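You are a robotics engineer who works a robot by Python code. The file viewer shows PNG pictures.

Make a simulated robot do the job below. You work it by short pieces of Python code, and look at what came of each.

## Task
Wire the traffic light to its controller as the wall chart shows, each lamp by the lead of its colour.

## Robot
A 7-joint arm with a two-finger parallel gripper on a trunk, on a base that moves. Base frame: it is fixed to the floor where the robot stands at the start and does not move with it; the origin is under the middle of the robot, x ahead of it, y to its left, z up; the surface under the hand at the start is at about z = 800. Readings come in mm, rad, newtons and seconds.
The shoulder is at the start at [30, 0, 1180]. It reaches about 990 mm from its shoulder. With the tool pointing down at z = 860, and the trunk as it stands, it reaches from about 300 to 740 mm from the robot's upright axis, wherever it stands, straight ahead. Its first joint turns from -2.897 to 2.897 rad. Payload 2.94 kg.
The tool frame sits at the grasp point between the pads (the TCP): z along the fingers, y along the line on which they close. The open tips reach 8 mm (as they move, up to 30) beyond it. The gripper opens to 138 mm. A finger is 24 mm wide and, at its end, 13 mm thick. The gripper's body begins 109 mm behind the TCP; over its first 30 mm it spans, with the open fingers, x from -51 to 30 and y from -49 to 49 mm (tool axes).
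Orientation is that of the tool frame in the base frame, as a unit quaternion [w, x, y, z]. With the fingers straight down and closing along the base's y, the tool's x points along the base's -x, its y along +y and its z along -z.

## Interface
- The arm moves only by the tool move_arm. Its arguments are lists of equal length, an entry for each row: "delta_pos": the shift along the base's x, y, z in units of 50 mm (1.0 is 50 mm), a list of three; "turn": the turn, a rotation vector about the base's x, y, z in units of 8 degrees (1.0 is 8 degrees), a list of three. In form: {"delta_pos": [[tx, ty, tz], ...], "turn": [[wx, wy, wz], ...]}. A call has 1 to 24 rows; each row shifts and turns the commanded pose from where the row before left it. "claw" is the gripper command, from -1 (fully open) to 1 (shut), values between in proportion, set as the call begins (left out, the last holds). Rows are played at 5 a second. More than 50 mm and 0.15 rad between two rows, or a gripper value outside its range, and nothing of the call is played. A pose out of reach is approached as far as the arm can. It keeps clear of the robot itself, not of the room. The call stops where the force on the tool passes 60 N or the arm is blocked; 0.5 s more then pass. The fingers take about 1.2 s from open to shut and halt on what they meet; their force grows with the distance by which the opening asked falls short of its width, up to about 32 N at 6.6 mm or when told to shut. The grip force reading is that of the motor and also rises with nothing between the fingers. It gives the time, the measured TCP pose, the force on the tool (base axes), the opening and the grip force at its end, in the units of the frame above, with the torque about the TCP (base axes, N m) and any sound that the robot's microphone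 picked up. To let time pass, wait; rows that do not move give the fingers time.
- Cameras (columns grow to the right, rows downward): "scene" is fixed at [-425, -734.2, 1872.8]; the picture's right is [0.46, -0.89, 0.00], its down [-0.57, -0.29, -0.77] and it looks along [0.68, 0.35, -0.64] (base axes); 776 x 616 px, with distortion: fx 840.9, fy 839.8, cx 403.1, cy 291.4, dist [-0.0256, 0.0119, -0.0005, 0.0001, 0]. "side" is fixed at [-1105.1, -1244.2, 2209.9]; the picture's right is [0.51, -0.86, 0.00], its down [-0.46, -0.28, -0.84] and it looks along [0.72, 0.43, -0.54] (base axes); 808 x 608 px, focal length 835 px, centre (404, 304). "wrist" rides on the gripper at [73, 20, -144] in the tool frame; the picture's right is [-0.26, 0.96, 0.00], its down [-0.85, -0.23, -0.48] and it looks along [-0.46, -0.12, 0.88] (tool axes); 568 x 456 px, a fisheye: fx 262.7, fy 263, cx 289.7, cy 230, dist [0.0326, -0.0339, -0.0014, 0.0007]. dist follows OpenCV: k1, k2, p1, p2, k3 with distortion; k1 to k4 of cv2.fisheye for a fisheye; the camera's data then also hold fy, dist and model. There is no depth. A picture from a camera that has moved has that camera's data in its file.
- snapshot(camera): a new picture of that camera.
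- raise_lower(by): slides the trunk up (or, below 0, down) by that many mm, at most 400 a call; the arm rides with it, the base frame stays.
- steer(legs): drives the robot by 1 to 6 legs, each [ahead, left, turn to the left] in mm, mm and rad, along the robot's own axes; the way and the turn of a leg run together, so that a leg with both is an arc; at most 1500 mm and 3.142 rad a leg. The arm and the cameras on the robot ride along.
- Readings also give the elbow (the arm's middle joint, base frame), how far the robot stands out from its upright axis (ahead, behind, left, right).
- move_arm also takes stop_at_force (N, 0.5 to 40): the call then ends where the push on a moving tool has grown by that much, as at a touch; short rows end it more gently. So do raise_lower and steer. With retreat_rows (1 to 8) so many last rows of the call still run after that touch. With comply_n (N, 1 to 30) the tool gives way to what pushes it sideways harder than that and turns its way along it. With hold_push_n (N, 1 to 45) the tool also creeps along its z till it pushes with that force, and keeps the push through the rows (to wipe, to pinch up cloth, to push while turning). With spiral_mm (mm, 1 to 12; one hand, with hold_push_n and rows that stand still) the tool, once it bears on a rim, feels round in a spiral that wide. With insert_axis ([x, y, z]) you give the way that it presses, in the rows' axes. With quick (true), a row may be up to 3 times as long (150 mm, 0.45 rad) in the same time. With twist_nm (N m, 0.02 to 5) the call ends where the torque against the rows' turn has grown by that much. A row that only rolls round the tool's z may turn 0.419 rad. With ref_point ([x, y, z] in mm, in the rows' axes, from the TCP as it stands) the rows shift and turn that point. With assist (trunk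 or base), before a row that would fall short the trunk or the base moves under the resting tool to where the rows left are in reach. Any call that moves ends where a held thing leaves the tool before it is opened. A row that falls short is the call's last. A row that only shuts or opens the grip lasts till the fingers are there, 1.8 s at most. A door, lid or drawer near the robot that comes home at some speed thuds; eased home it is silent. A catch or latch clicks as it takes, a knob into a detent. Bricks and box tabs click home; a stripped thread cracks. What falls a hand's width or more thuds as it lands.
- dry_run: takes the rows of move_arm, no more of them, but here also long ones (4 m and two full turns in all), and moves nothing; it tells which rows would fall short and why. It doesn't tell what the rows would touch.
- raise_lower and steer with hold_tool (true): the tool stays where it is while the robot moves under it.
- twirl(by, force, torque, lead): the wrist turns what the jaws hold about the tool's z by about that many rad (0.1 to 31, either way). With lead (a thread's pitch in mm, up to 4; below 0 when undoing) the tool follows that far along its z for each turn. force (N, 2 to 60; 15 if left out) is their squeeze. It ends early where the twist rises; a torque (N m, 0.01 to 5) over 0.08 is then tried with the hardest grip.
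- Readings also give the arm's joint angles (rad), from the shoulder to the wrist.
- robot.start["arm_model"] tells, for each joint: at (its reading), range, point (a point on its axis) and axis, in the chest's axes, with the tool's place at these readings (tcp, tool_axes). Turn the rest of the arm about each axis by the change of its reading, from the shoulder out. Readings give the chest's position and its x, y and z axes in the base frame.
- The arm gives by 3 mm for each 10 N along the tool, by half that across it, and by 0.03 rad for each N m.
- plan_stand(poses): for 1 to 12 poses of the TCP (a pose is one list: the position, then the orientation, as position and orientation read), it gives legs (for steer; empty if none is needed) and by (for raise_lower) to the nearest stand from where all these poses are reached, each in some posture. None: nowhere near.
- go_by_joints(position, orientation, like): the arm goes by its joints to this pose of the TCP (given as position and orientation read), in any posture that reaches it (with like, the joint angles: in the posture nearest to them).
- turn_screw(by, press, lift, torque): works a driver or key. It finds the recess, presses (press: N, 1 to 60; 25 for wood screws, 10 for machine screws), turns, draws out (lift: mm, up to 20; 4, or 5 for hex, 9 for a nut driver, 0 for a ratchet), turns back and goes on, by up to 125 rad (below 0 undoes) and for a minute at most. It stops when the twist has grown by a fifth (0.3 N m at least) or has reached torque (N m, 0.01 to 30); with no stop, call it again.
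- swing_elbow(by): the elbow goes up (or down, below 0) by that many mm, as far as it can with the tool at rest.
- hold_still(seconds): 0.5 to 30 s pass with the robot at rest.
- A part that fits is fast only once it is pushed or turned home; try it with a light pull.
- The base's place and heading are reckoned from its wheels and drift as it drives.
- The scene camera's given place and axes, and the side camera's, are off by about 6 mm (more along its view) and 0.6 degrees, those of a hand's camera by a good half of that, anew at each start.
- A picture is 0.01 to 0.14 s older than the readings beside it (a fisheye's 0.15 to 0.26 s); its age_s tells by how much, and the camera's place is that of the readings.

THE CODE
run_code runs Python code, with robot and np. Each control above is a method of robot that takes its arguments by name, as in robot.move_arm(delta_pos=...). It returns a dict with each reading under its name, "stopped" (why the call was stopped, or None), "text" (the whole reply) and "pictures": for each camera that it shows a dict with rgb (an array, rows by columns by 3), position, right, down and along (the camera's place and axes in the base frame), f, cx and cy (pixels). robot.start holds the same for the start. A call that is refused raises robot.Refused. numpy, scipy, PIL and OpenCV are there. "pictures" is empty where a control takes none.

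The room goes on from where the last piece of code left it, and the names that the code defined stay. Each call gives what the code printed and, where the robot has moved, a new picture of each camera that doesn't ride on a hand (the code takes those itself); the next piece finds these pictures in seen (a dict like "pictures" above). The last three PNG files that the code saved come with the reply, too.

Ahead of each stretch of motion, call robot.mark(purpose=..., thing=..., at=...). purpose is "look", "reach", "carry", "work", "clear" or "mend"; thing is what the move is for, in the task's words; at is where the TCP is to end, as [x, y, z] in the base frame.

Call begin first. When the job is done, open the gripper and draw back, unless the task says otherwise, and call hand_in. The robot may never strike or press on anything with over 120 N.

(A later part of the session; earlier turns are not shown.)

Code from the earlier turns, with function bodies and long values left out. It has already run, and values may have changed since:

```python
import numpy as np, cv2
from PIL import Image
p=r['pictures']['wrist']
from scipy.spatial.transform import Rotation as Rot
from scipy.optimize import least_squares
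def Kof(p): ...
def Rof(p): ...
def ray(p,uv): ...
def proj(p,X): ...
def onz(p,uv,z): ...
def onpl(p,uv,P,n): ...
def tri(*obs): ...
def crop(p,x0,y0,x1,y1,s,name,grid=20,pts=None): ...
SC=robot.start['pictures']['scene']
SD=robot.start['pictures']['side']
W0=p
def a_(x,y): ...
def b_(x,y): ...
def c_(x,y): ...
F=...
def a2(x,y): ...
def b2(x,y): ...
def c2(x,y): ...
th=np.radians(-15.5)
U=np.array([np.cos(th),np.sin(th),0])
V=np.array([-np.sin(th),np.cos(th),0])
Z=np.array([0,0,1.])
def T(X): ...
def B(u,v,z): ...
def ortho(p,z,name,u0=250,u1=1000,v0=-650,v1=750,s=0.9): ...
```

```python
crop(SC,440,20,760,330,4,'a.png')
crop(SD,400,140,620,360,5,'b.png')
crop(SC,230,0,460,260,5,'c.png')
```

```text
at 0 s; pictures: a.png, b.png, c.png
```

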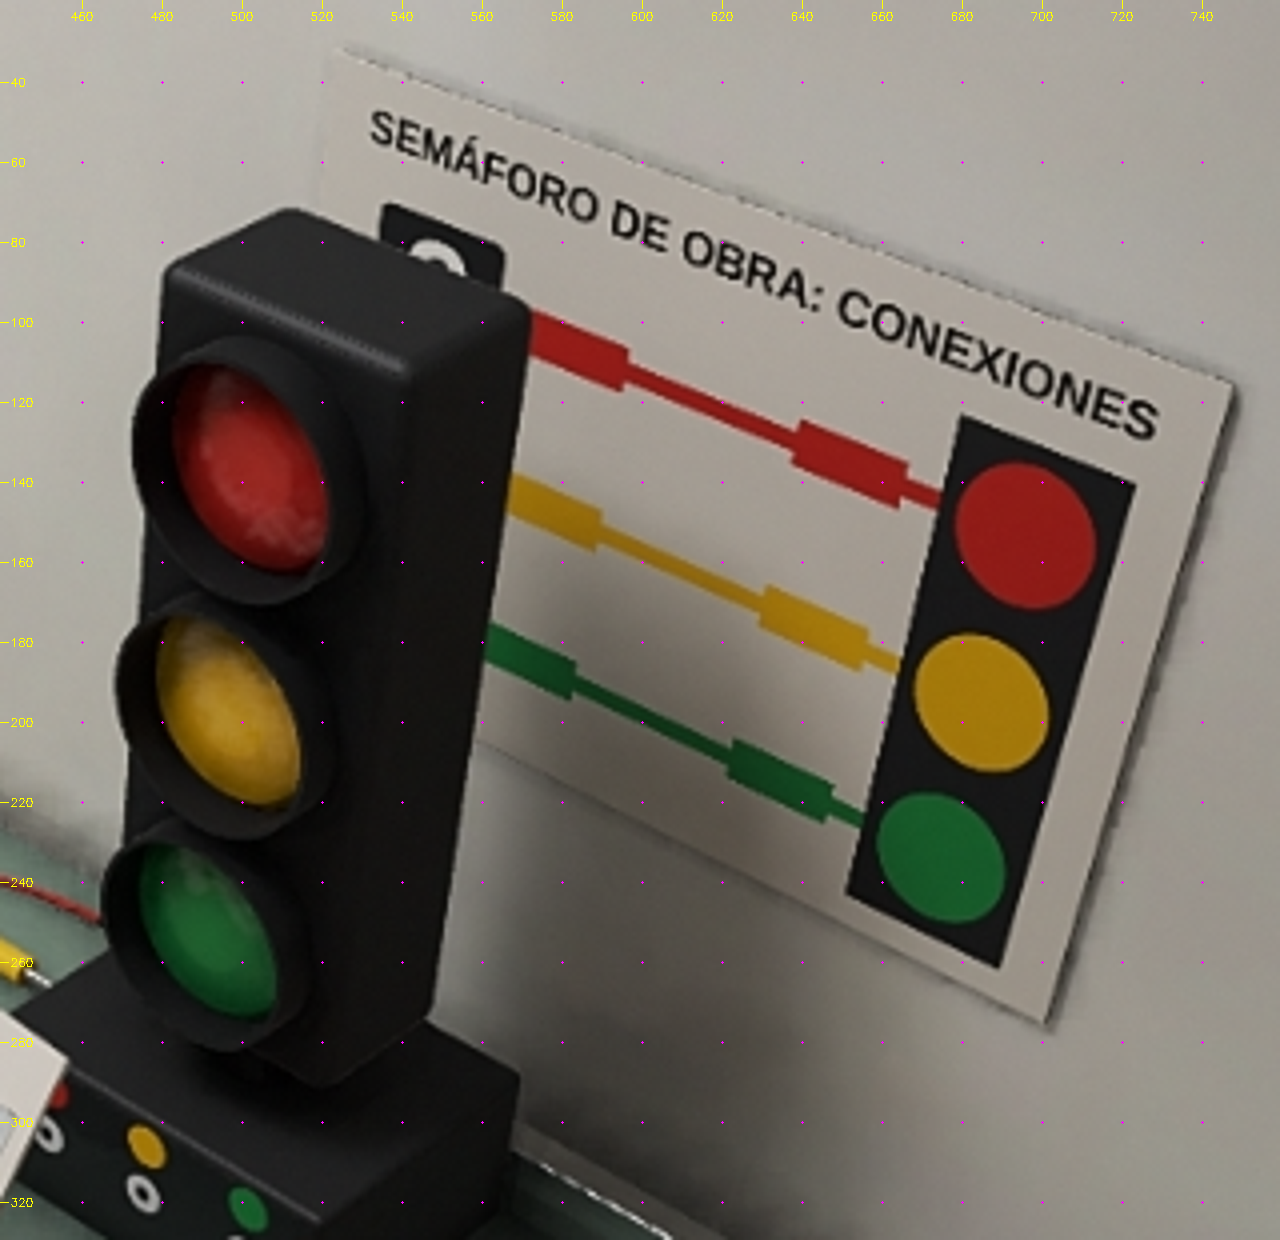

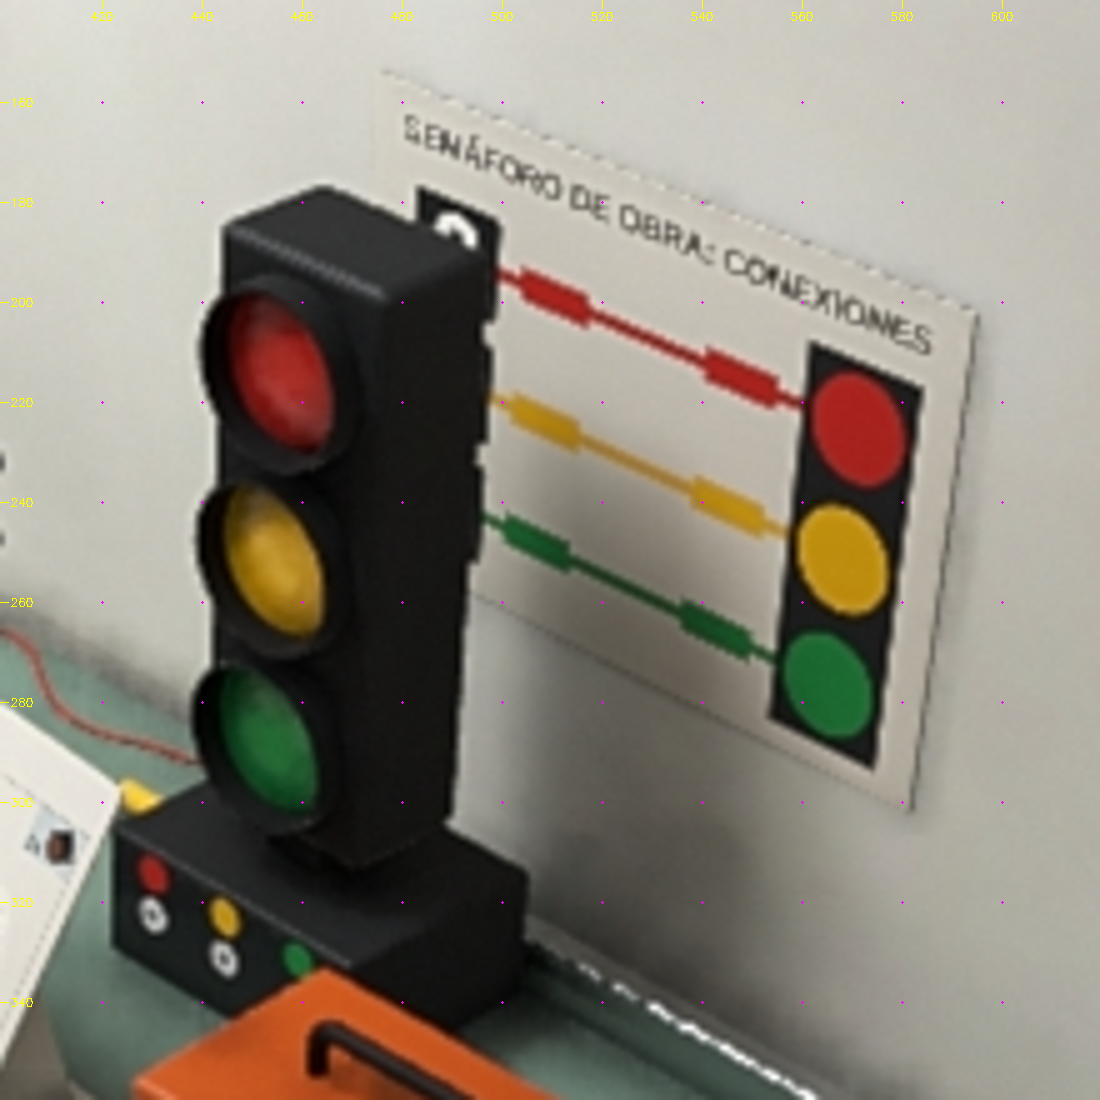

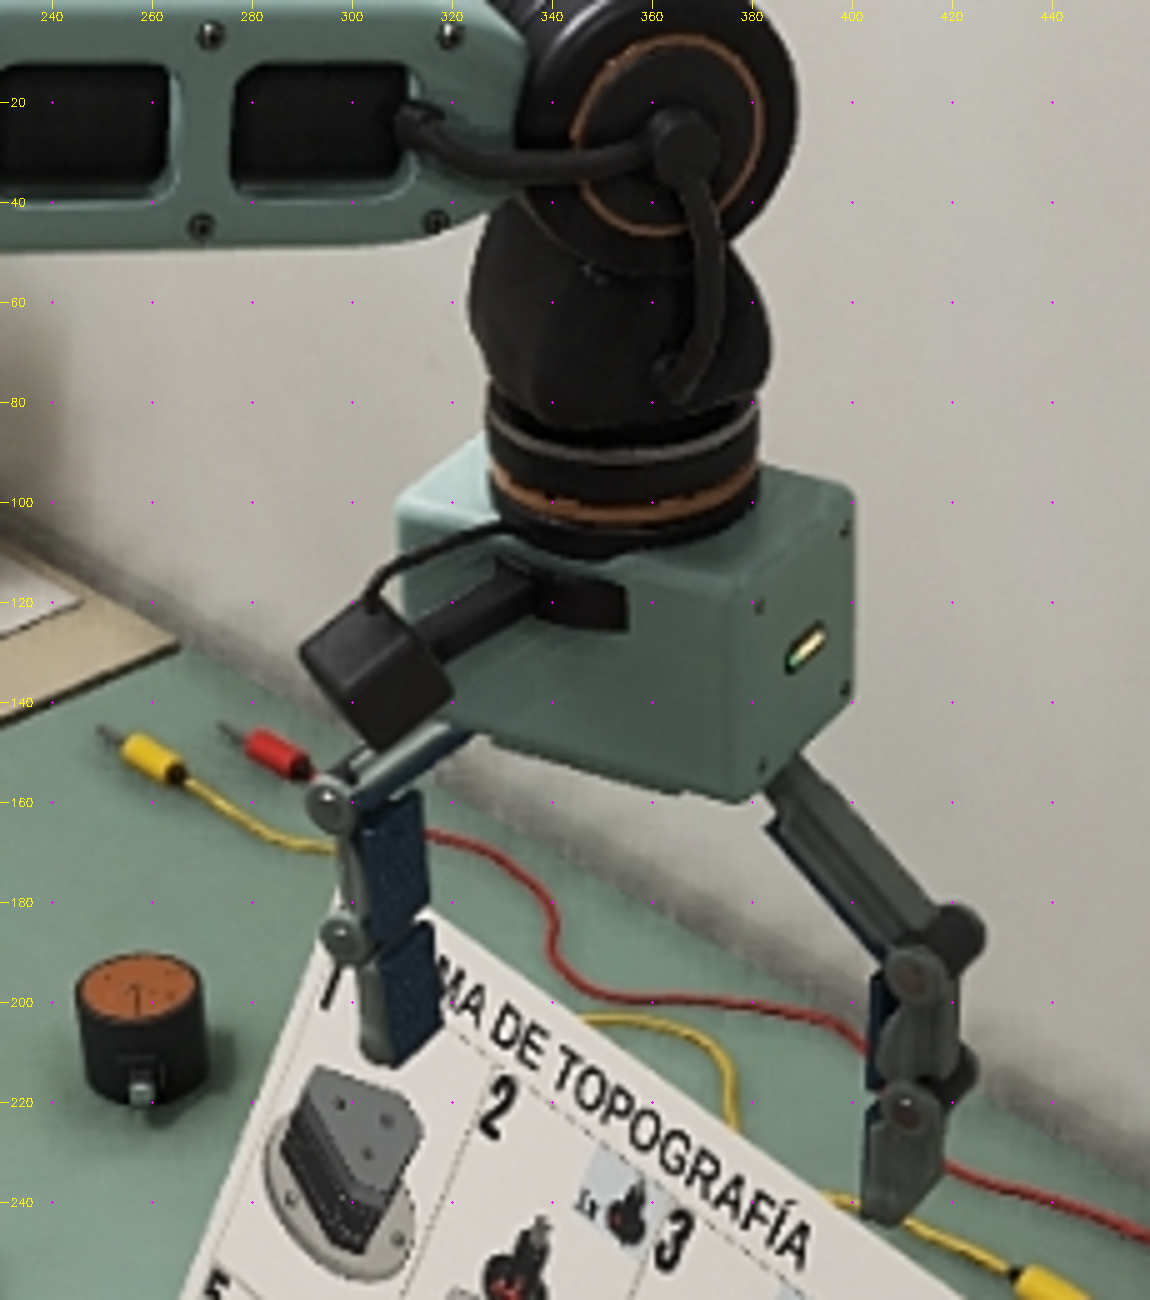

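```python
def a3(x,y): return (440+x/4-.5,20+y/4-.5)
def b3(x,y): return (400+x/5-.5,140+y/5-.5)
def c3(x,y): return (230+x/5-.5,0+y/5-.5)
F.update({
'chartTL':(a3(337,47),b3(383,69),None),
'chartTR':(a3(1234,383),b3(975,313),None),
'chartBR':(a3(1046,1024),b3(911,811),None),
'chR':(a3(1025,535),b3(858,430),None),
'chY':(a3(982,703),b3(843,559),None),
'chG':(a3(941,858),b3(828,685),None),
'numTL':(a3(383,203),b3(418,186),None),
'colFR':(a3(410,372),b3(386,297),None),
'colFL':(a3(167,270),b3(225,229),None),
'colBL':(a3(291,207),b3(325,185),None),
})
def adj(p,x):
    q=dict(p);R=Rof(p)@Rot.from_rotvec(x[3:6]).as_matrix().T
    q['position']=np.array(p['position'])+x[:3];q['right'],q['down'],q['along']=R;return q
keys=list(F)
X0=np.array([tri(*[(P,u) for P,u in zip((SC,SD,W0),F[k]) if u is not None])[0] for k in keys])
zp={'gbody':809,'gbody2':809,'ybody':809,'ybody2':809,'rbody2':809,'card_bl_R':803,'card_bl_L':803,'box_bot_FL':801,'box_bot_FR':801,'tabcorner':800}
def res(x):
    cams=[adj(SC,x[:6]),adj(SD,x[6:12]),adj(W0,x[12:18])];X=x[19:].reshape(-1,3);r=[]
    for c,P in enumerate(cams):
        idx=[i for i,k in enumerate(keys) if F[k][c] is not None]
        r+=list(((proj(P,X[idx])-np.array([F[keys[i]][c] for i in idx]))/0.6).ravel())
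    r+=list(x[:3]/5)+list(x[3:6]/.007)+list(x[6:9]/5)+list(x[9:12]/.007)+list(x[12:15]/2.5)+list(x[15:18]/.004)
    for k,z in zp.items(): r.append((X[keys.index(k),2]-z-x[18])/1.5)
    r.append(x[18]/3)
    return np.array(r)
s=least_squares(res,np.r_[np.zeros(19),X0.ravel()],loss='soft_l1',x_scale='jac')
print(s.cost, s.x[:3],np.degrees(s.x[3:6]),s.x[6:9],np.degrees(s.x[9:12]),s.x[12:15],np.degrees(s.x[15:18]),s.x[18])
xSC,xSD=s.x[:6].copy(),s.x[6:12].copy()
SCa,SDa,W0a=adj(SC,xSC),adj(SD,xSD),adj(W0,s.x[12:18])
P3=dict(zip(keys,s.x[19:].reshape(-1,3)))
for k in keys: print(k,P3[k],T(P3[k]),[round(float(np.linalg.norm(proj(P,P3[k])-u)),1) for P,u in zip((SCa,SDa,W0a),F[k]) if u is not None])
```

```text
17.255340021797377 [-4.6 -0.1  0.9] [-0.4  0.   0.5] [3.7 1.  0.1] [-0.   0.2  0.2] [ 0.1 -0.2  0.6] [ 0.1 -0.1 -0.2] -1.4116508225522768
card_bl_R [ 345.7 -296.7  801.4] [ 412.4 -193.5  801.4] [0.1, 0.3, 0.2]
card_top_R [ 483.9 -354.2 1062.1] [ 560.9 -212.  1062.1] [0.7, 0.8, 0.4]
box_top_FL [ 445.3 -384.3  912.2] [ 531.8 -251.3  912.2] [0.4, 0.2, 0.3]
box_top_FR [ 381.6 -611.   913.3] [ 531.  -486.8  913.3] [0.4, 0.6, 0.3]
box_top_BL [ 587.5 -423.1  911.1] [ 679.2 -250.8  911.1] [0.0, 0.7, 0.6]
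box_top_BR [ 520.  -650.6  914. ] [ 674.9 -488.   914. ] [0.1, 0.2]
box_bot_FL [ 445.5 -384.1  799.9] [ 532.  -251.1  799.9] [0.3, 0.1, 0.4]
box_bot_FR [ 382.2 -611.5  799.4] [ 531.7 -487.1  799.4] [0.3, 0.1, 0.8]
s1 [ 427.7 -439.9  839.1] [ 529.7 -309.6  839.1] [0.0, 0.4, 0.4]
s2 [ 411.4 -498.   840.3] [ 529.5 -369.9  840.3] [0.2, 0.2, 0.4]
s3 [ 395.3 -555.8  840.6] [ 529.5 -430.   840.6] [0.1, 0.2, 0.1]
dotR [ 677.3 -266.1  871.1] [723.8 -75.4 871.1] [0.4, 0.3]
dotY [ 657.2 -322.9  872.3] [ 719.6 -135.6  872.3] [0.1, 0.1, 0.2]
dotG [ 640.7 -380.   871.1] [ 718.9 -195.   871.1] [0.1, 0.1, 0.1]
sR [ 673.8 -267.   843.8] [720.6 -77.2 843.8] [0.2, 0.4]
sY [ 659.5 -322.2  840.7] [ 721.6 -134.2  840.7] [0.0, 0.1]
base_top_FR [ 631.3 -416.4  887.6] [ 719.6 -232.5  887.6] [0.7, 0.3, 0.7]
base_top_BR [ 768.6 -460.2  885.7] [ 863.7 -238.1  885.7] [0.4, 0.4, 0.3]
base_top_FL [ 690.2 -231.7  886. ] [727.  -38.8 886. ] [0.1, 0.1]
gtip [ 249.8 -416.9  804.9] [ 352.1 -334.9  804.9] [0.1, 0.2, 0.0]
gbody [ 262.2 -373.8  807.1] [ 352.6 -290.1  807.1] [0.1, 0.6, 0.4]
ybody [ 828.6 -170.2  807.6] [844.   57.5 807.6] [0.1, 0.1]
card_bl_L [506.5  90.2 801.8] [464.  222.3 801.8] [0.4, 0.6, 0.8]
gbody2 [445.2 207.7 807.4] [373.5 319.1 807.4] [0.1, 0.3, 0.3]
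gtip2 [459.2 248.3 804.4] [376.1 362.  804.4] [0.2, 0.6, 0.3]
ybody2 [1010.9  410.6  807.6] [864.4 665.8 807.6] [0.0, 0.1, 0.2]
rbody2 [1042.9  358.9  807.7] [909.  624.6 807.7] [0.3, 0.5, 0.2]
hole1 [572.9 306.6 852.4] [470.1 448.6 852.4] [0.3, 0.2, 0.4]
hole2 [602.6 272.6 853.2] [507.8 423.7 853.2] [0.0, 0.2, 0.2]
hole3 [559.3 263.4 852.8] [468.5 403.3 852.8] [0.1, 0.1, 0.3]
tabcorner [1121.5  471.   798.6] [954.8 753.6 798.6] [0.4, 0.2, 1.0]
ytop1 [762.8 524.2 903.1] [595.  709.  903.1] [0.3, 0.2, 0.3]
chartTL [ 929.6 -266.6 1279.4] [ 967.    -8.5 1279.4] [0.0, 0.0]
chartTR [ 784.  -673.2 1287.4] [ 935.4 -439.2 1287.4] [0.2, 0.3]
chartBR [ 783.6 -674.4  987.4] [ 935.4 -440.5  987.4] [0.3, 0.6]
chR [ 804.1 -613.2 1196.1] [ 938.7 -376.  1196.1] [0.1, 0.2]
chY [ 802.8 -613.7 1118.6] [ 937.6 -376.9 1118.6] [0.1, 0.1]
chG [ 803.8 -613.5 1039.7] [ 938.5 -376.4 1039.7] [0.0, 0.0]
numTL [ 908.7 -302.3 1222.8] [ 956.4  -48.5 1222.8] [0.1, 0.1]
colFR [ 682.6 -393.3 1268.4] [ 762.9 -196.6 1268.4] [0.0, 0.1]
colFL [ 728.2 -274.1 1261.9] [ 775.   -69.5 1261.9] [0.2, 0.3]
colBL [ 792.2 -301.1 1268.7] [ 843.8  -78.4 1268.7] [0.1, 0.1]
at 0 s; pictures: none, as the robot has not moved
```

```python
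crop(SD,40,280,360,608,4,'a.png')
crop(SC,0,320,300,616,4,'b.png')
crop(W0,240,0,460,110,5,'c.png')
def Rtool(xdir,zdir):
    z=np.array(zdir,float);z/=np.linalg.norm(z);x=np.array(xdir,float);x-=z*(x@z);x/=np.linalg.norm(x)
    return np.c_[x,np.cross(z,x),z]
def quat(R):
    q=Rot.from_matrix(R).as_quat();return [float(q[3]),float(q[0]),float(q[1]),float(q[2])]
def Rq(q): return Rot.from_quat([q[1],q[2],q[3],q[0]]).as_matrix()
for name,P in (('red',B(904,17,830)),('yel',B(844,57,830)),('redfar',B(909,624,830))):
  for roll in (0,12):
    R=Rtool(V,-Z*np.cos(np.radians(roll))+U*np.sin(np.radians(roll)))
    try:
        r=robot.plan_stand(poses=[list(map(float,P))+quat(R)]);print(name,roll,r['text'])
    except Exception as e: print(e)
```

```text
red 0 legs: [[375.0, -75.0, 0.0]]
by: -400.0
red 12 legs: [[375.0, 0.0, 0.0]]
by: -400.0
yel 0 legs: [[375.0, 0.0, 0.0]]
by: -400.0
yel 12 legs: [[225.0, 75.0, 0.0], [0.0, 0.0, -0.262]]
by: 0.0
redfar 0 legs: [[450.0, 300.0, 0.0]]
by: -400.0
redfar 12 legs: [[450.0, 300.0, 0.0]]
by: -400.0
at 0 s; pictures: scene, side, a.png, b.png, c.png
```

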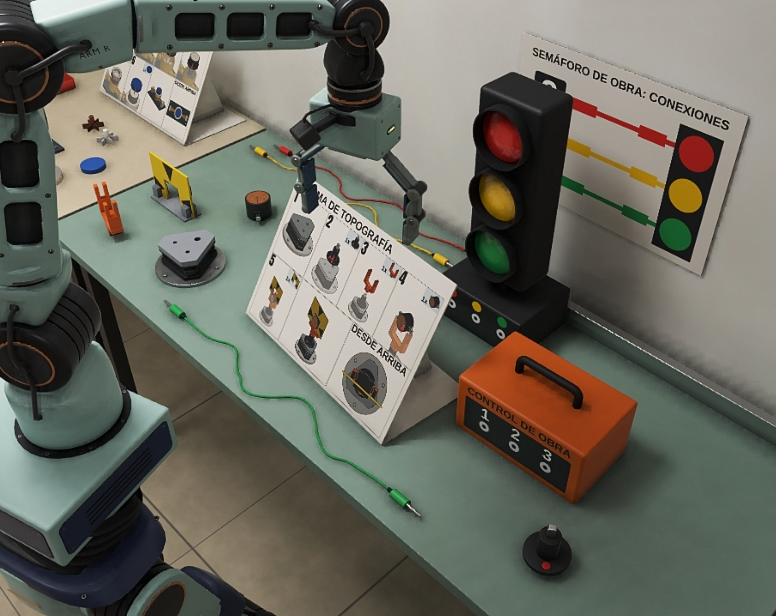

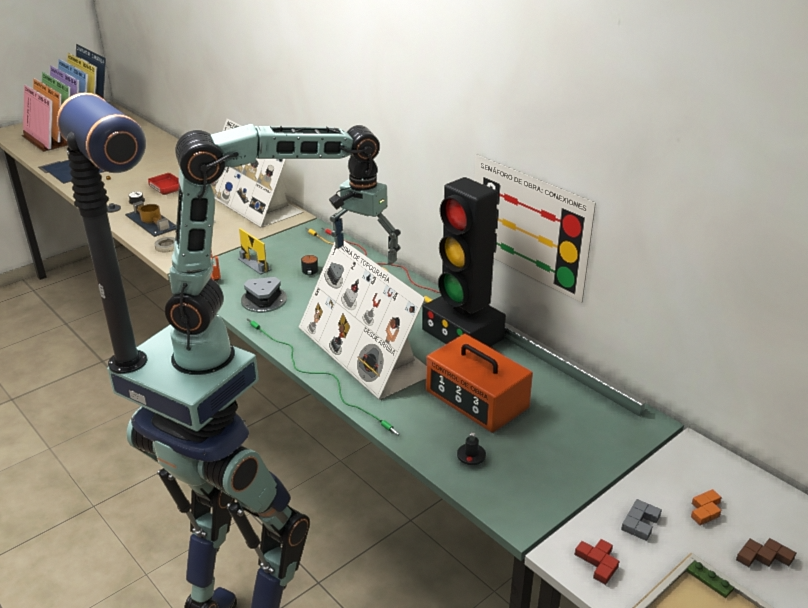

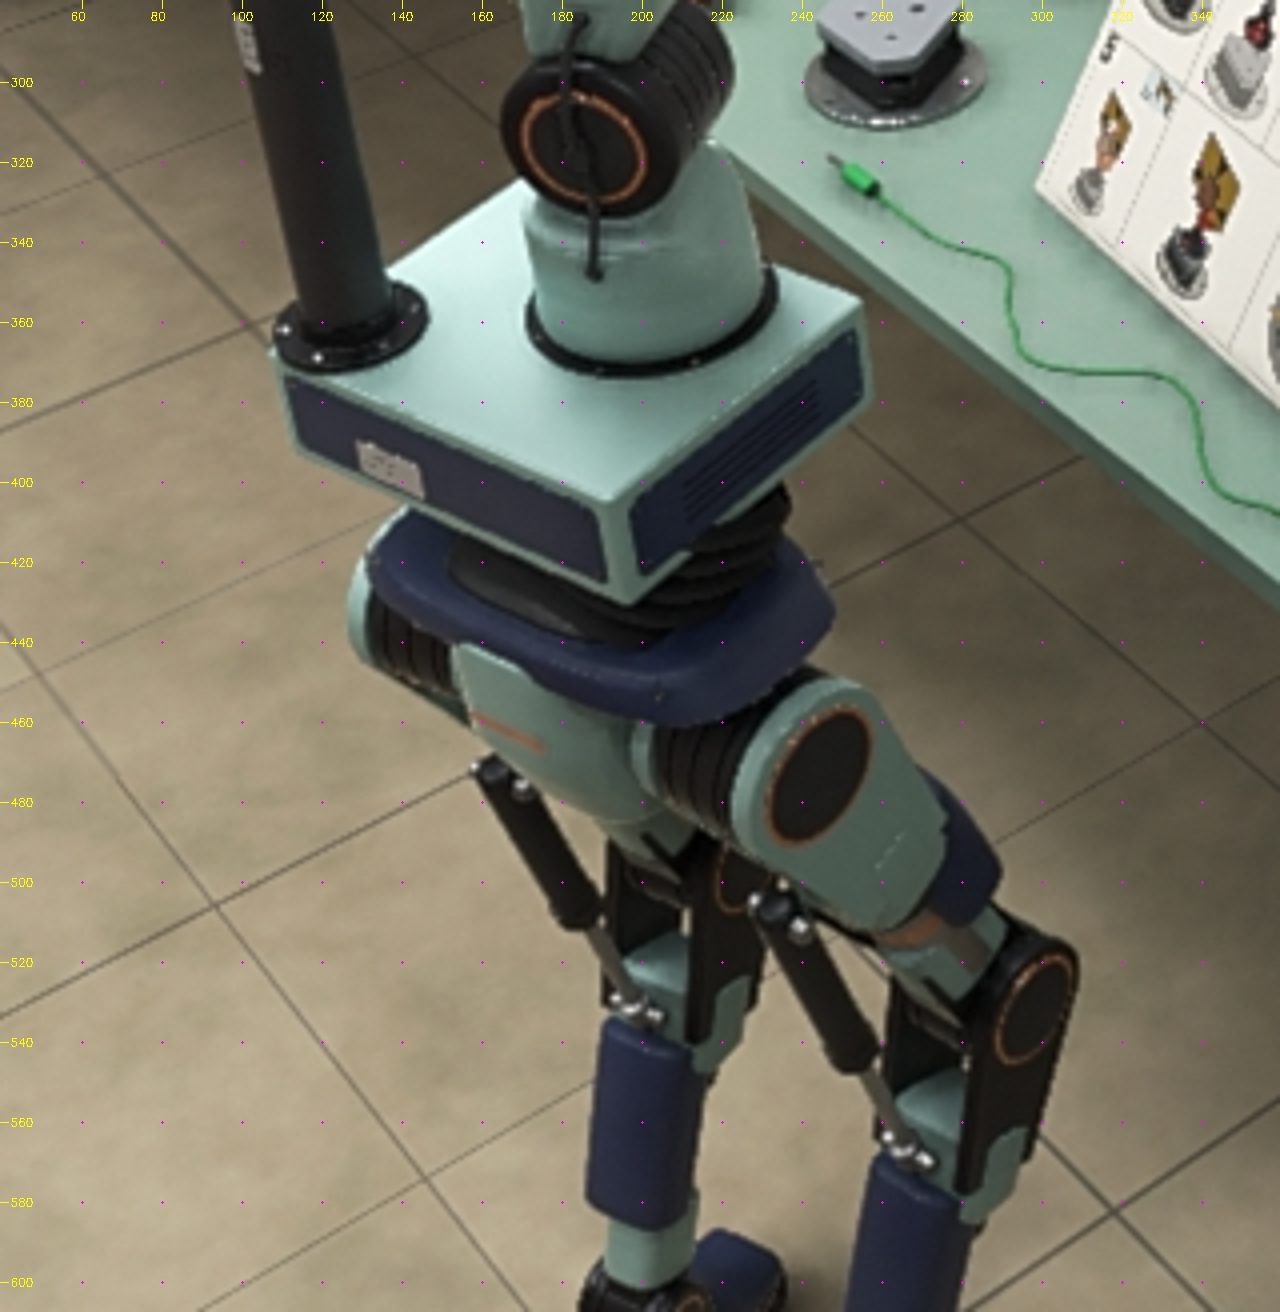

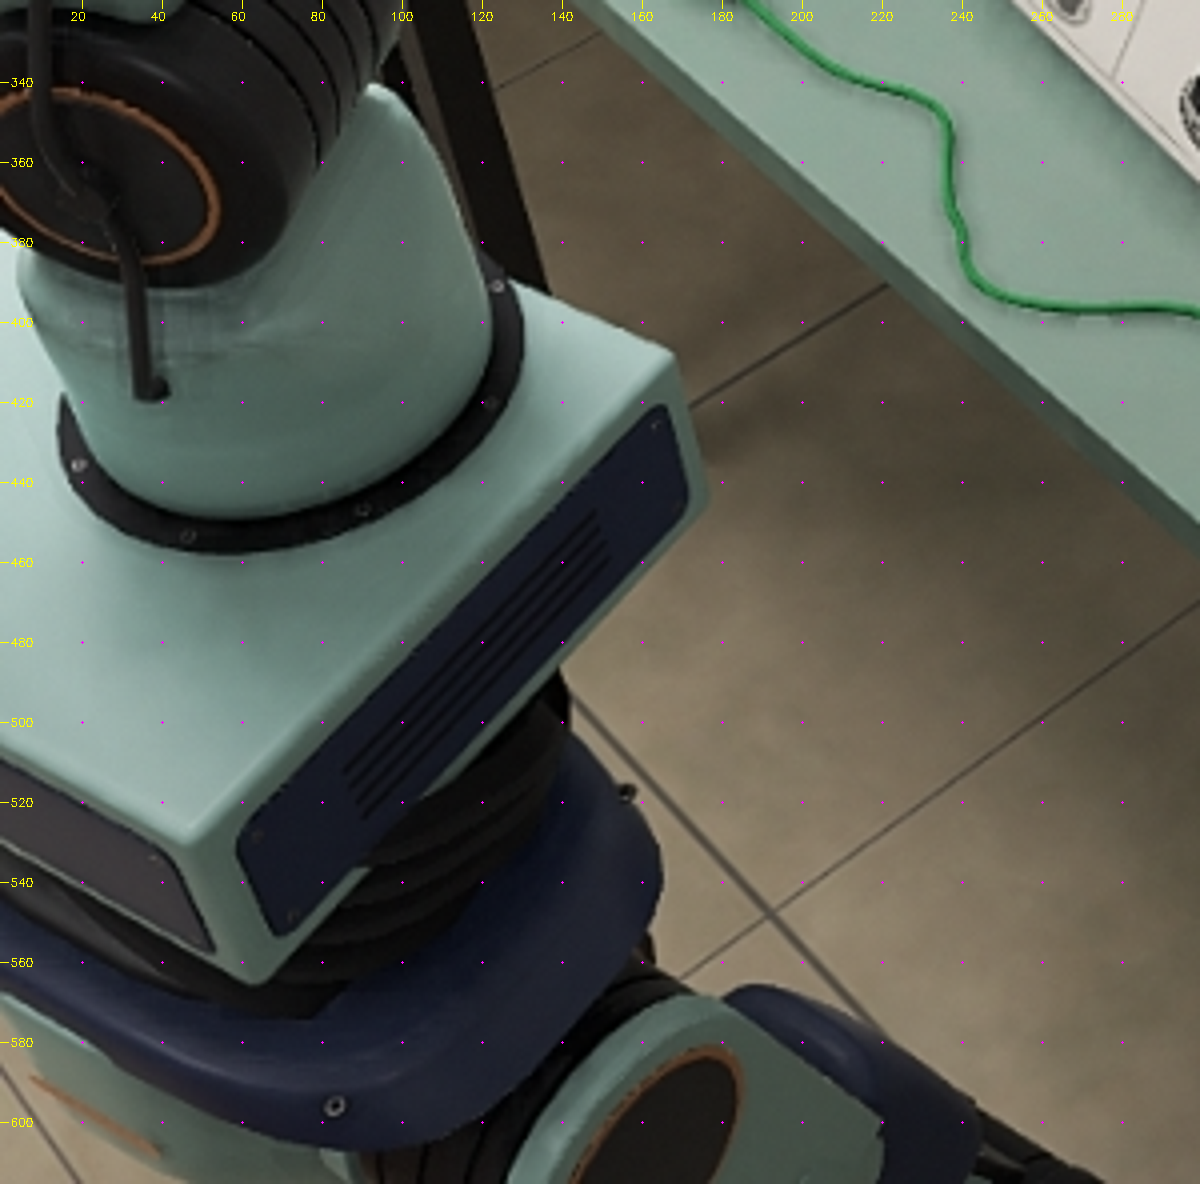

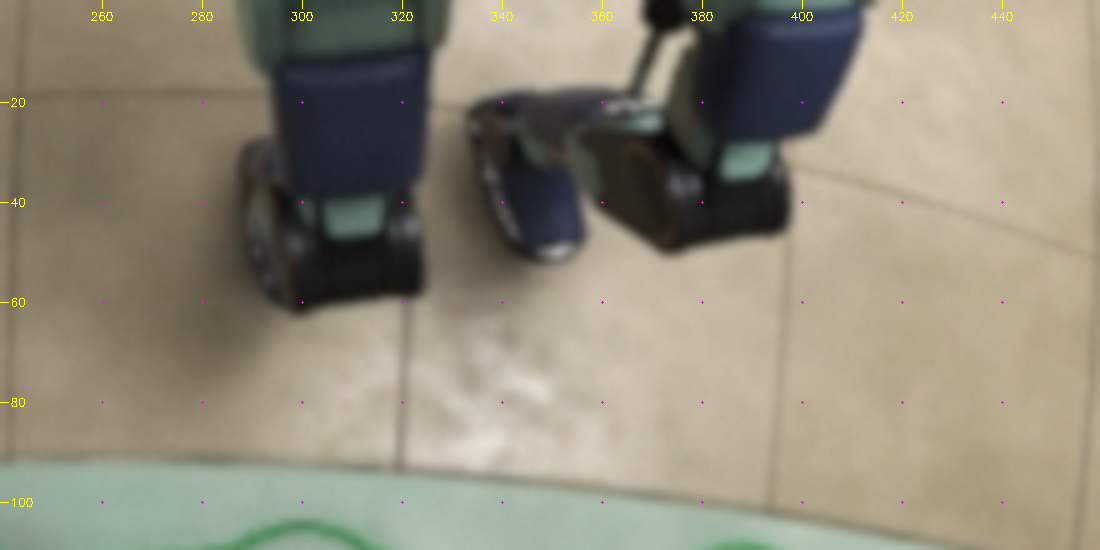

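```python
for k,a,b in (('chestFR',(170,408),(254.3,354)),('chestFRlow',(177,443),(257.5,379)),('chestBR',(47,528),(192,404)),('pelvisbolt',(156,517),(243.5,420)),('pelvisbolt2',(83.5,595.5),(204,453))):
    print(k,tri((SCa,a),(SDa,b)))
AM=robot.start['arm_model'];q0=np.array(AM['at']);AP=np.array(AM['point']);AX=np.array(AM['axis']);AX/=np.linalg.norm(AX,axis=1)[:,None];RNG=np.array(AM['range'])
TCP0=np.array(AM['tcp']);TR0=np.array(AM['tool_axes']).T
def rodr(a,t):
    K=np.array([[0,-a[2],a[1]],[a[2],0,-a[0]],[-a[1],a[0],0]]);return np.eye(3)+np.sin(t)*K+(1-np.cos(t))*K@K
def fk(q,chest=(0.4,.9,1180),head=0.):
    R=rodr(Z,head);t=np.array(chest,float);pts=[];axs=[]
    for i in range(7):
        pts.append(R@AP[i]+t);axs.append(R@AX[i])
        Ri=rodr(AX[i],q[i]-q0[i]);t=t+R@(AP[i]-Ri@AP[i]);R=R@Ri
    return R@TCP0+t,R@TR0,np.array(pts),np.array(axs)
print(fk(q0)[2], np.linalg.norm(AP[3]-AP[1]),np.linalg.norm(AP[5]-AP[3]))
def boxedges(c,R,lo,hi):
    cs=np.array([[x,y,z] for x in (lo[0],hi[0]) for y in (lo[1],hi[1]) for z in (lo[2],hi[2])])@R.T+c
    return [(cs[i],cs[j]) for i in range(8) for j in range(i+1,8) if bin(i^j).count('1')==1]
def circ(c,n,r,N=24):
    n=np.array(n,float);a=np.cross(n,[.3,.5,.8]);a/=np.linalg.norm(a);b=np.cross(n,a)
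    P=[c+r*(a*np.cos(t)+b*np.sin(t)) for t in np.linspace(0,2*np.pi,N+1)];return list(zip(P[:-1],P[1:]))
def overlay(p,edges,box,s,name):
    x0,y0,x1,y1=box
    im=np.array(Image.fromarray(p['rgb'][y0:y1,x0:x1]).resize(((x1-x0)*s,(y1-y0)*s),Image.BICUBIC)).copy()
    for a,b in edges:
        q=(proj(p,np.linspace(a,b,8))-[x0-.5,y0-.5])*s
        cv2.polylines(im,[np.round(q*16).astype(np.int32)],False,(0,255,255),1,cv2.LINE_AA,4)
    Image.fromarray(im).save(name)
RT=np.c_[U,V,Z];O=np.zeros(3)
E=boxedges(O,RT,(720,-232,800),(866,-38,887))+boxedges(O,RT,(531,-487,800),(679,-251,913))+boxedges(O,RT,(758,-198,905),(838,-72,1268))
for z in (968,1085,1202): E+=circ(B(730,-135,z),U,52)
tp,tR,jp,ja=fk(q0)
E+=boxedges(tp,tR,(-30,-49,-175),(30,49,-109))+circ(tp-205*tR[:,2],Z,34)+circ(jp[5]-45*ja[5],ja[5],38)+circ(jp[5]+45*ja[5],ja[5],38)
Rc=np.c_[W0['right'],W0['down'],W0['along']]
E+=boxedges(np.array(W0['position']),Rc,(-14,-14,-28),(14,14,0))
overlay(SCa,E,(270,0,660,360),3,'a.png');overlay(SDa,E,(310,110,550,380),4,'b.png');overlay(W0a,E,(100,150,460,420),3,'c.png')
```

```text
chestFR (array([ 103. , -105.3, 1026.9]), [2.4, 2.4])
chestFRlow (array([ 105.6, -101. ,  948.6]), [0.5, 0.5])
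chestBR (array([-112.4, -102.2, 1025.3]), [0.6, 0.6])
pelvisbolt (array([  25.4, -115.2,  882.7]), [0.4, 0.4])
pelvisbolt2 (array([-112.3, -113.6,  884.7]), [0.1, 0.1])
[[  30.4    0.9 1040. ]
 [  30.4    0.9 1180. ]
 [  33.4   -6.8 1287.7]
 [  67.   -45.8 1536.7]
 [ 157.1 -118.7 1553.4]
 [ 341.8 -264.4 1517.1]
 [ 341.8 -264.4 1447.1]] 361.60107853821455 351.6890103486317
at 0 s; pictures: a.png, b.png, c.png
```

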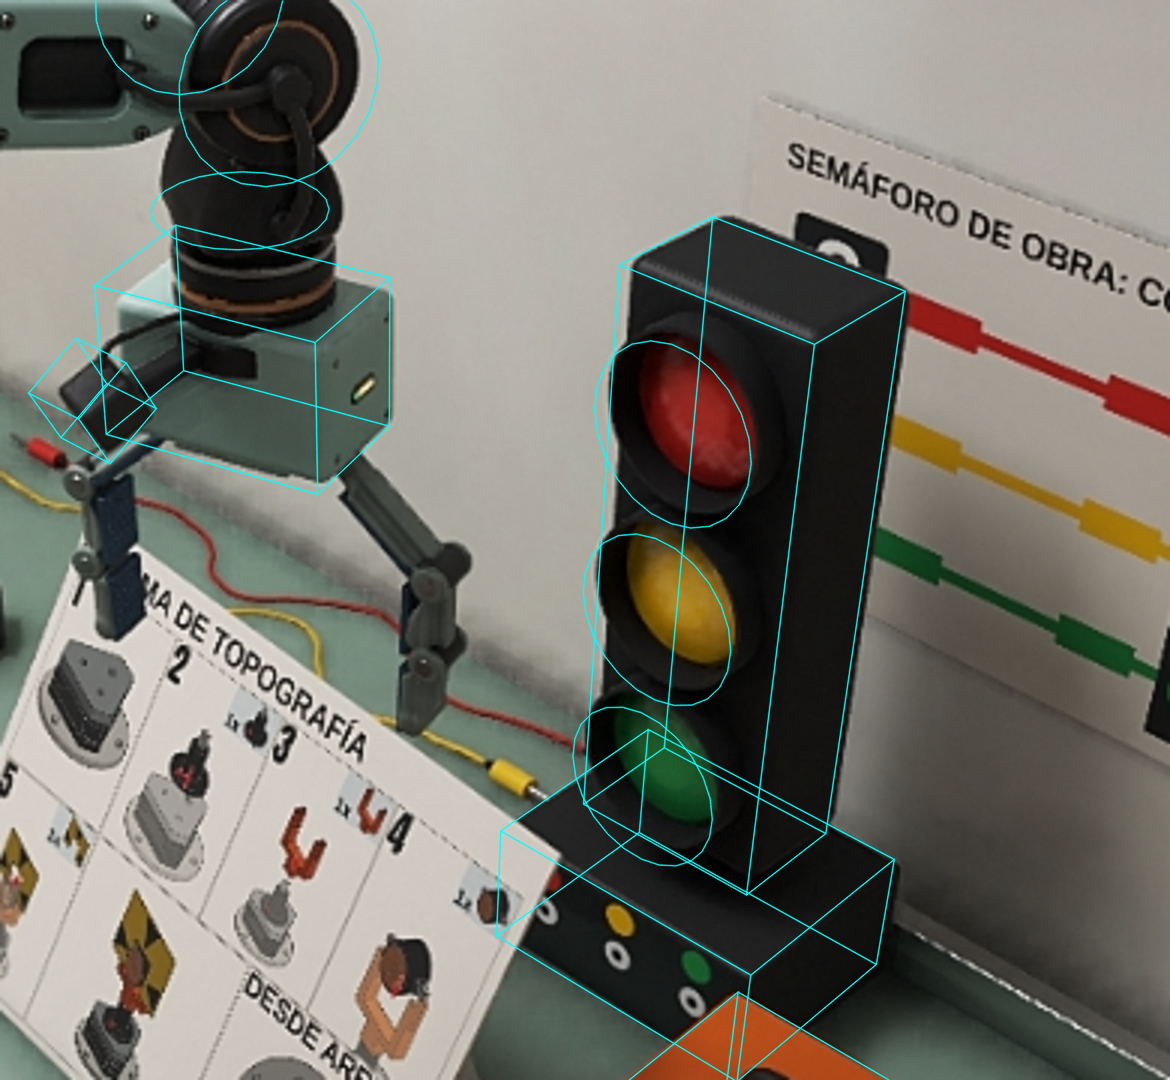

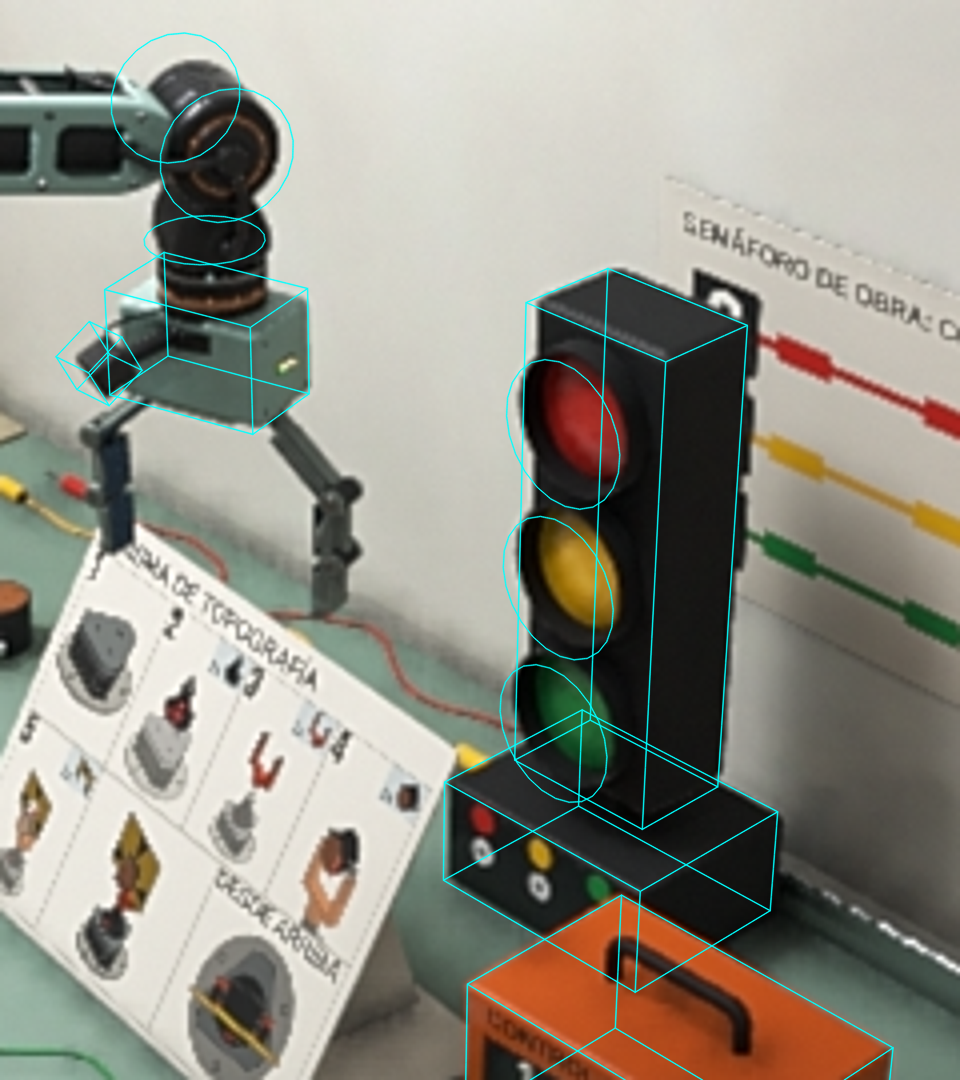

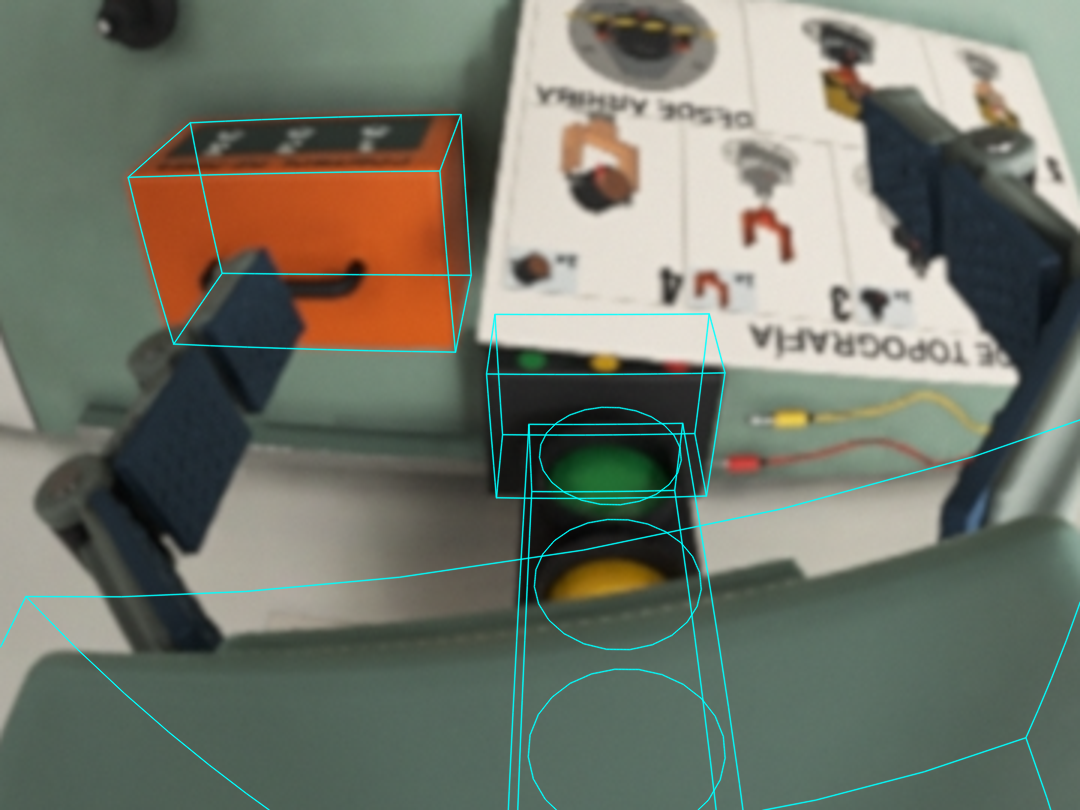

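```python
def sdbox(P,c,R,h):
    q=np.abs((P-c)@R)-h
    return np.linalg.norm(np.maximum(q,0),axis=-1)+np.minimum(q.max(-1),0)
def tbox(lo,hi):
    lo=np.array(lo,float);hi=np.array(hi,float);return (RT@((lo+hi)/2),RT,(hi-lo)/2)
cb0,cb1,ct0=P3['card_bl_R'],P3['card_bl_L'],P3['card_top_R']
cw=(cb1-cb0);CW=np.linalg.norm(cw);cw/=CW;cu=ct0-cb0;cu-=cw*(cu@cw);CH=np.linalg.norm(cu);cu/=CH;cn=np.cross(cw,cu);cd=np.cross(cw,Z)
print(CW,CH,T(cn),T(cd), 'gusset',T(onz(SCa,a_(368,548),803)),T(onz(SDa,b_(425,603),803)),'plate',T(onz(SDa,b_(420,580),803)))
OB={'card':(cb0+cw*CW/2+cu*CH/2+cn*(1 if cn@cd>0 else -1)*2,np.c_[cw,cu,cn],np.array([CW/2,CH/2,3])),
 'cardfoot':(cb0+cw*CW/2+cd*98,np.c_[cw,cd,Z],np.array([CW/2,98,4])),
 'base':tbox((720,-233,800),(866,-38,888)),'col':tbox((760,-199,888),(843,-72,1270)),
 'ctl':tbox((531,-488,800),(680,-251,914)),'handle':tbox((597,-430,913),(615,-308,955)),
 'wall':tbox((946,-1000,0),(1200,1000,2500)),'knob':tbox((395,-545,800),(465,-470,870)),
 'prism':tbox((690,430,800),(755,495,860)),'tri':tbox((420,355,800),(570,500,856))}
g0=cb0+cd*182;g1=cb0+cu*225;gu=(g1-g0)/np.linalg.norm(g1-g0);gn=np.cross(cw,gu);gn*=np.sign(gn@cd)
OB['gusset']=((g0+g1)/2+cw*CW/2-gn*20,np.c_[cw,gu,gn],np.array([CW/2-65,np.linalg.norm(g1-g0)/2,20]))
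def sdall(P,skip=()):
    d={k:sdbox(P,*v) for k,v in OB.items() if k not in skip}
    t=T(P);dv=[]
    for z in (968,1085,1202):
        a=np.hypot(t[:,1]+135,t[:,2]-z)-53;b=np.abs(t[:,0]-752)-16
        dv.append(np.hypot(np.maximum(a,0),np.maximum(b,0))+np.minimum(np.maximum(a,b),0))
    d['visor']=np.min(dv,0)
    if 'table' not in skip: d['table']=np.where(t[:,0]>300,t[:,2]-800,999)
    return d
def surf(lo,hi,st=9):
    g=[np.linspace(l,h,max(2,int(np.ceil((h-l)/st))+1)) for l,h in zip(lo,hi)]
    P=np.stack(np.meshgrid(*g,indexing='ij'),-1).reshape(-1,3)
    m=np.any((P==np.array(lo))|(P==np.array(hi)),1);return P[m]
BODY=np.r_[surf((-51,-49,-139),(30,49,-109)),surf((-40,-49,-172),(30,49,-139))]
def handpts(op=18):
    h=op/2
    f=np.r_[surf((-12,h,-5),(12,h+14,29)),surf((-17,h,-60),(17,h+24,-5)),surf((-14,10,-109),(14,max(h+18,36),-60))]
    return np.r_[f,f*[1,-1,1]]
SPH=np.array([(78.5,21.4,-154.6,22),(55,15,-162,12),(40,10,-165,12)]+[(0,0,z,35) for z in range(-175,-260,-14)]+[(0,0,-272,48)],float)
def clear(tp,tR,jp=None,op=18,fing=True,skip=()):
    out={}
    parts=[('body',BODY@tR.T+tp,0),('wrist',SPH[3:,:3]@tR.T+tp,SPH[3:,3]),('cam',SPH[:3,:3]@tR.T+tp,SPH[:3,3])]
    if fing: parts.append(('fing',handpts(op)@tR.T+tp,0))
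    if jp is not None:
        parts.append(('fore',np.r_[np.linspace(jp[5],jp[4],14),np.linspace(jp[4],jp[3],5)],np.r_[np.full(14,38),np.full(5,52)]))
        parts.append(('upper',np.linspace(jp[3],jp[1],14),55))
    for n,P,r in parts:
        for k,d in sdall(P,skip).items(): out[n+'-'+k]=float((d-r).min())
    return out
def worst(c,n=3): return [(k,round(v)) for k,v in sorted(c.items(),key=lambda kv:kv[1])[:n]]
def Rins(pitch,roll,ax=None):
    ax=U if ax is None else ax
    R0=Rtool(-ax,-Z)              # pin along tool -x
    left=np.cross(Z,ax)
    return rodr(ax,-np.radians(roll))@rodr(left,-np.radians(pitch))@R0   # pitch>0: hand leans back, roll>0: leans left
print(T(-Rins(20,0)[:,2]),T(-Rins(0,30)[:,2]))
SOCK={'R':B(720,-76,840),'Y':B(720,-135.5,840),'G':B(720,-195,840)}
for k in 'YRG':
    print(k)
    for pitch in (-15,-10,-5,0,5,10,15,20,25):
        row=[]
        for roll in range(-60,61,10):
            R=Rins(pitch,roll);m=1e9
            for back in (22,62):
                c=clear(SOCK[k]-U*back-R[:,2]*21,R,fing=False);m=min(m,min(c.values()))
            row.append('%4d'%m)
        print('%4d|'%pitch,''.join(row))
```

```text
418.9209696139325 300.57575586226375 [ 0.9 -0.1 -0.5] [ 1.  -0.1  0. ] gusset [ 600.8 -135.2  803. ] [ 598.2 -138.7  803. ] plate [ 611.4 -121.1  803. ]
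[-0.3  0.   0.9] [-0.   0.5  0.9]
Y
 -15|  -17 -17 -22 -28 -28 -61 -61 -61 -28 -28 -22  -8   4
 -10|  -27 -21 -13 -16 -16 -40 -57 -41 -16 -16 -13  -3   3
  -5|  -38 -22  -9 -15 -15 -29 -35 -30 -15 -15 -10   0 -11
   0|  -40 -21  -6 -12 -13 -13 -13 -13 -12 -13  -7 -15 -26
   5|  -39 -21  -5  -1  -1  -4  -7  -7  -4 -11 -20 -30 -41
  10|  -40 -22  -5  -1  -8 -13 -15 -15 -18 -26 -38 -38 -29
  15|  -40 -22  -5  -9 -15 -19 -23 -28 -34 -41 -42 -45 -35
  20|  -40 -22  -8 -15 -26 -28 -35 -40 -36 -33 -42 -38 -58
  25|  -40 -22 -14 -21 -33 -33 -36 -37 -37 -34 -43 -45 -54
R
 -15|  -34 -28 -28 -37 -61 -61 -52 -27 -11   9  30  24  12
 -10|  -29 -16 -19 -30 -53 -60 -36 -16  -9  13  19   8  -3
  -5|  -24 -15 -15 -15 -35 -35 -22 -15  -1  13   3  -7 -18
   0|  -19 -13 -13 -12 -13 -13 -13 -12  -1  -2 -12 -22 -33
   5|  -17  -1  -1  -1  -6 -11 -13 -13 -11 -18 -27 -37 -36
  10|  -18   2  -1  -7 -14 -19 -21 -21 -25 -33 -45 -32 -28
  15|  -20   3 -10 -24 -24 -26 -27 -31 -40 -35 -36 -49 -37
  20|  -25  -5 -15 -37 -36 -34 -34 -33 -32 -37 -48 -41 -48
  25|  -18 -12 -21 -37 -36 -37 -33 -33 -32 -39 -37 -49 -53
G
 -15|  -17 -17  -5   9 -11 -27 -51 -61 -61 -38 -28 -28 -34
 -10|  -28 -25  -5  12  -9 -16 -36 -60 -54 -30 -20 -16 -29
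  -5|  -40 -27  -6  13  -1 -15 -21 -35 -35 -15 -15 -15 -24
   0|  -51 -27  -5  12   6 -13 -13 -13 -13 -13 -13 -13 -19
   5|  -52 -29  -8   0   8  -1  -1  -1  -1  -4 -13 -23 -34
  10|  -55 -32 -11  -5   5  -6  -9  -8 -12 -19 -31 -38 -35
  15|  -56 -35 -15  -5   0 -13 -15 -17 -27 -34 -48 -39 -28
  20|  -56 -39 -19  -5  -5 -19 -25 -30 -36 -36 -37 -44 -51
  25|  -56 -43 -24  -7  -9 -23 -34 -32 -33 -39 -49 -40 -61
at 0 s; pictures: none, as the robot has not moved
```

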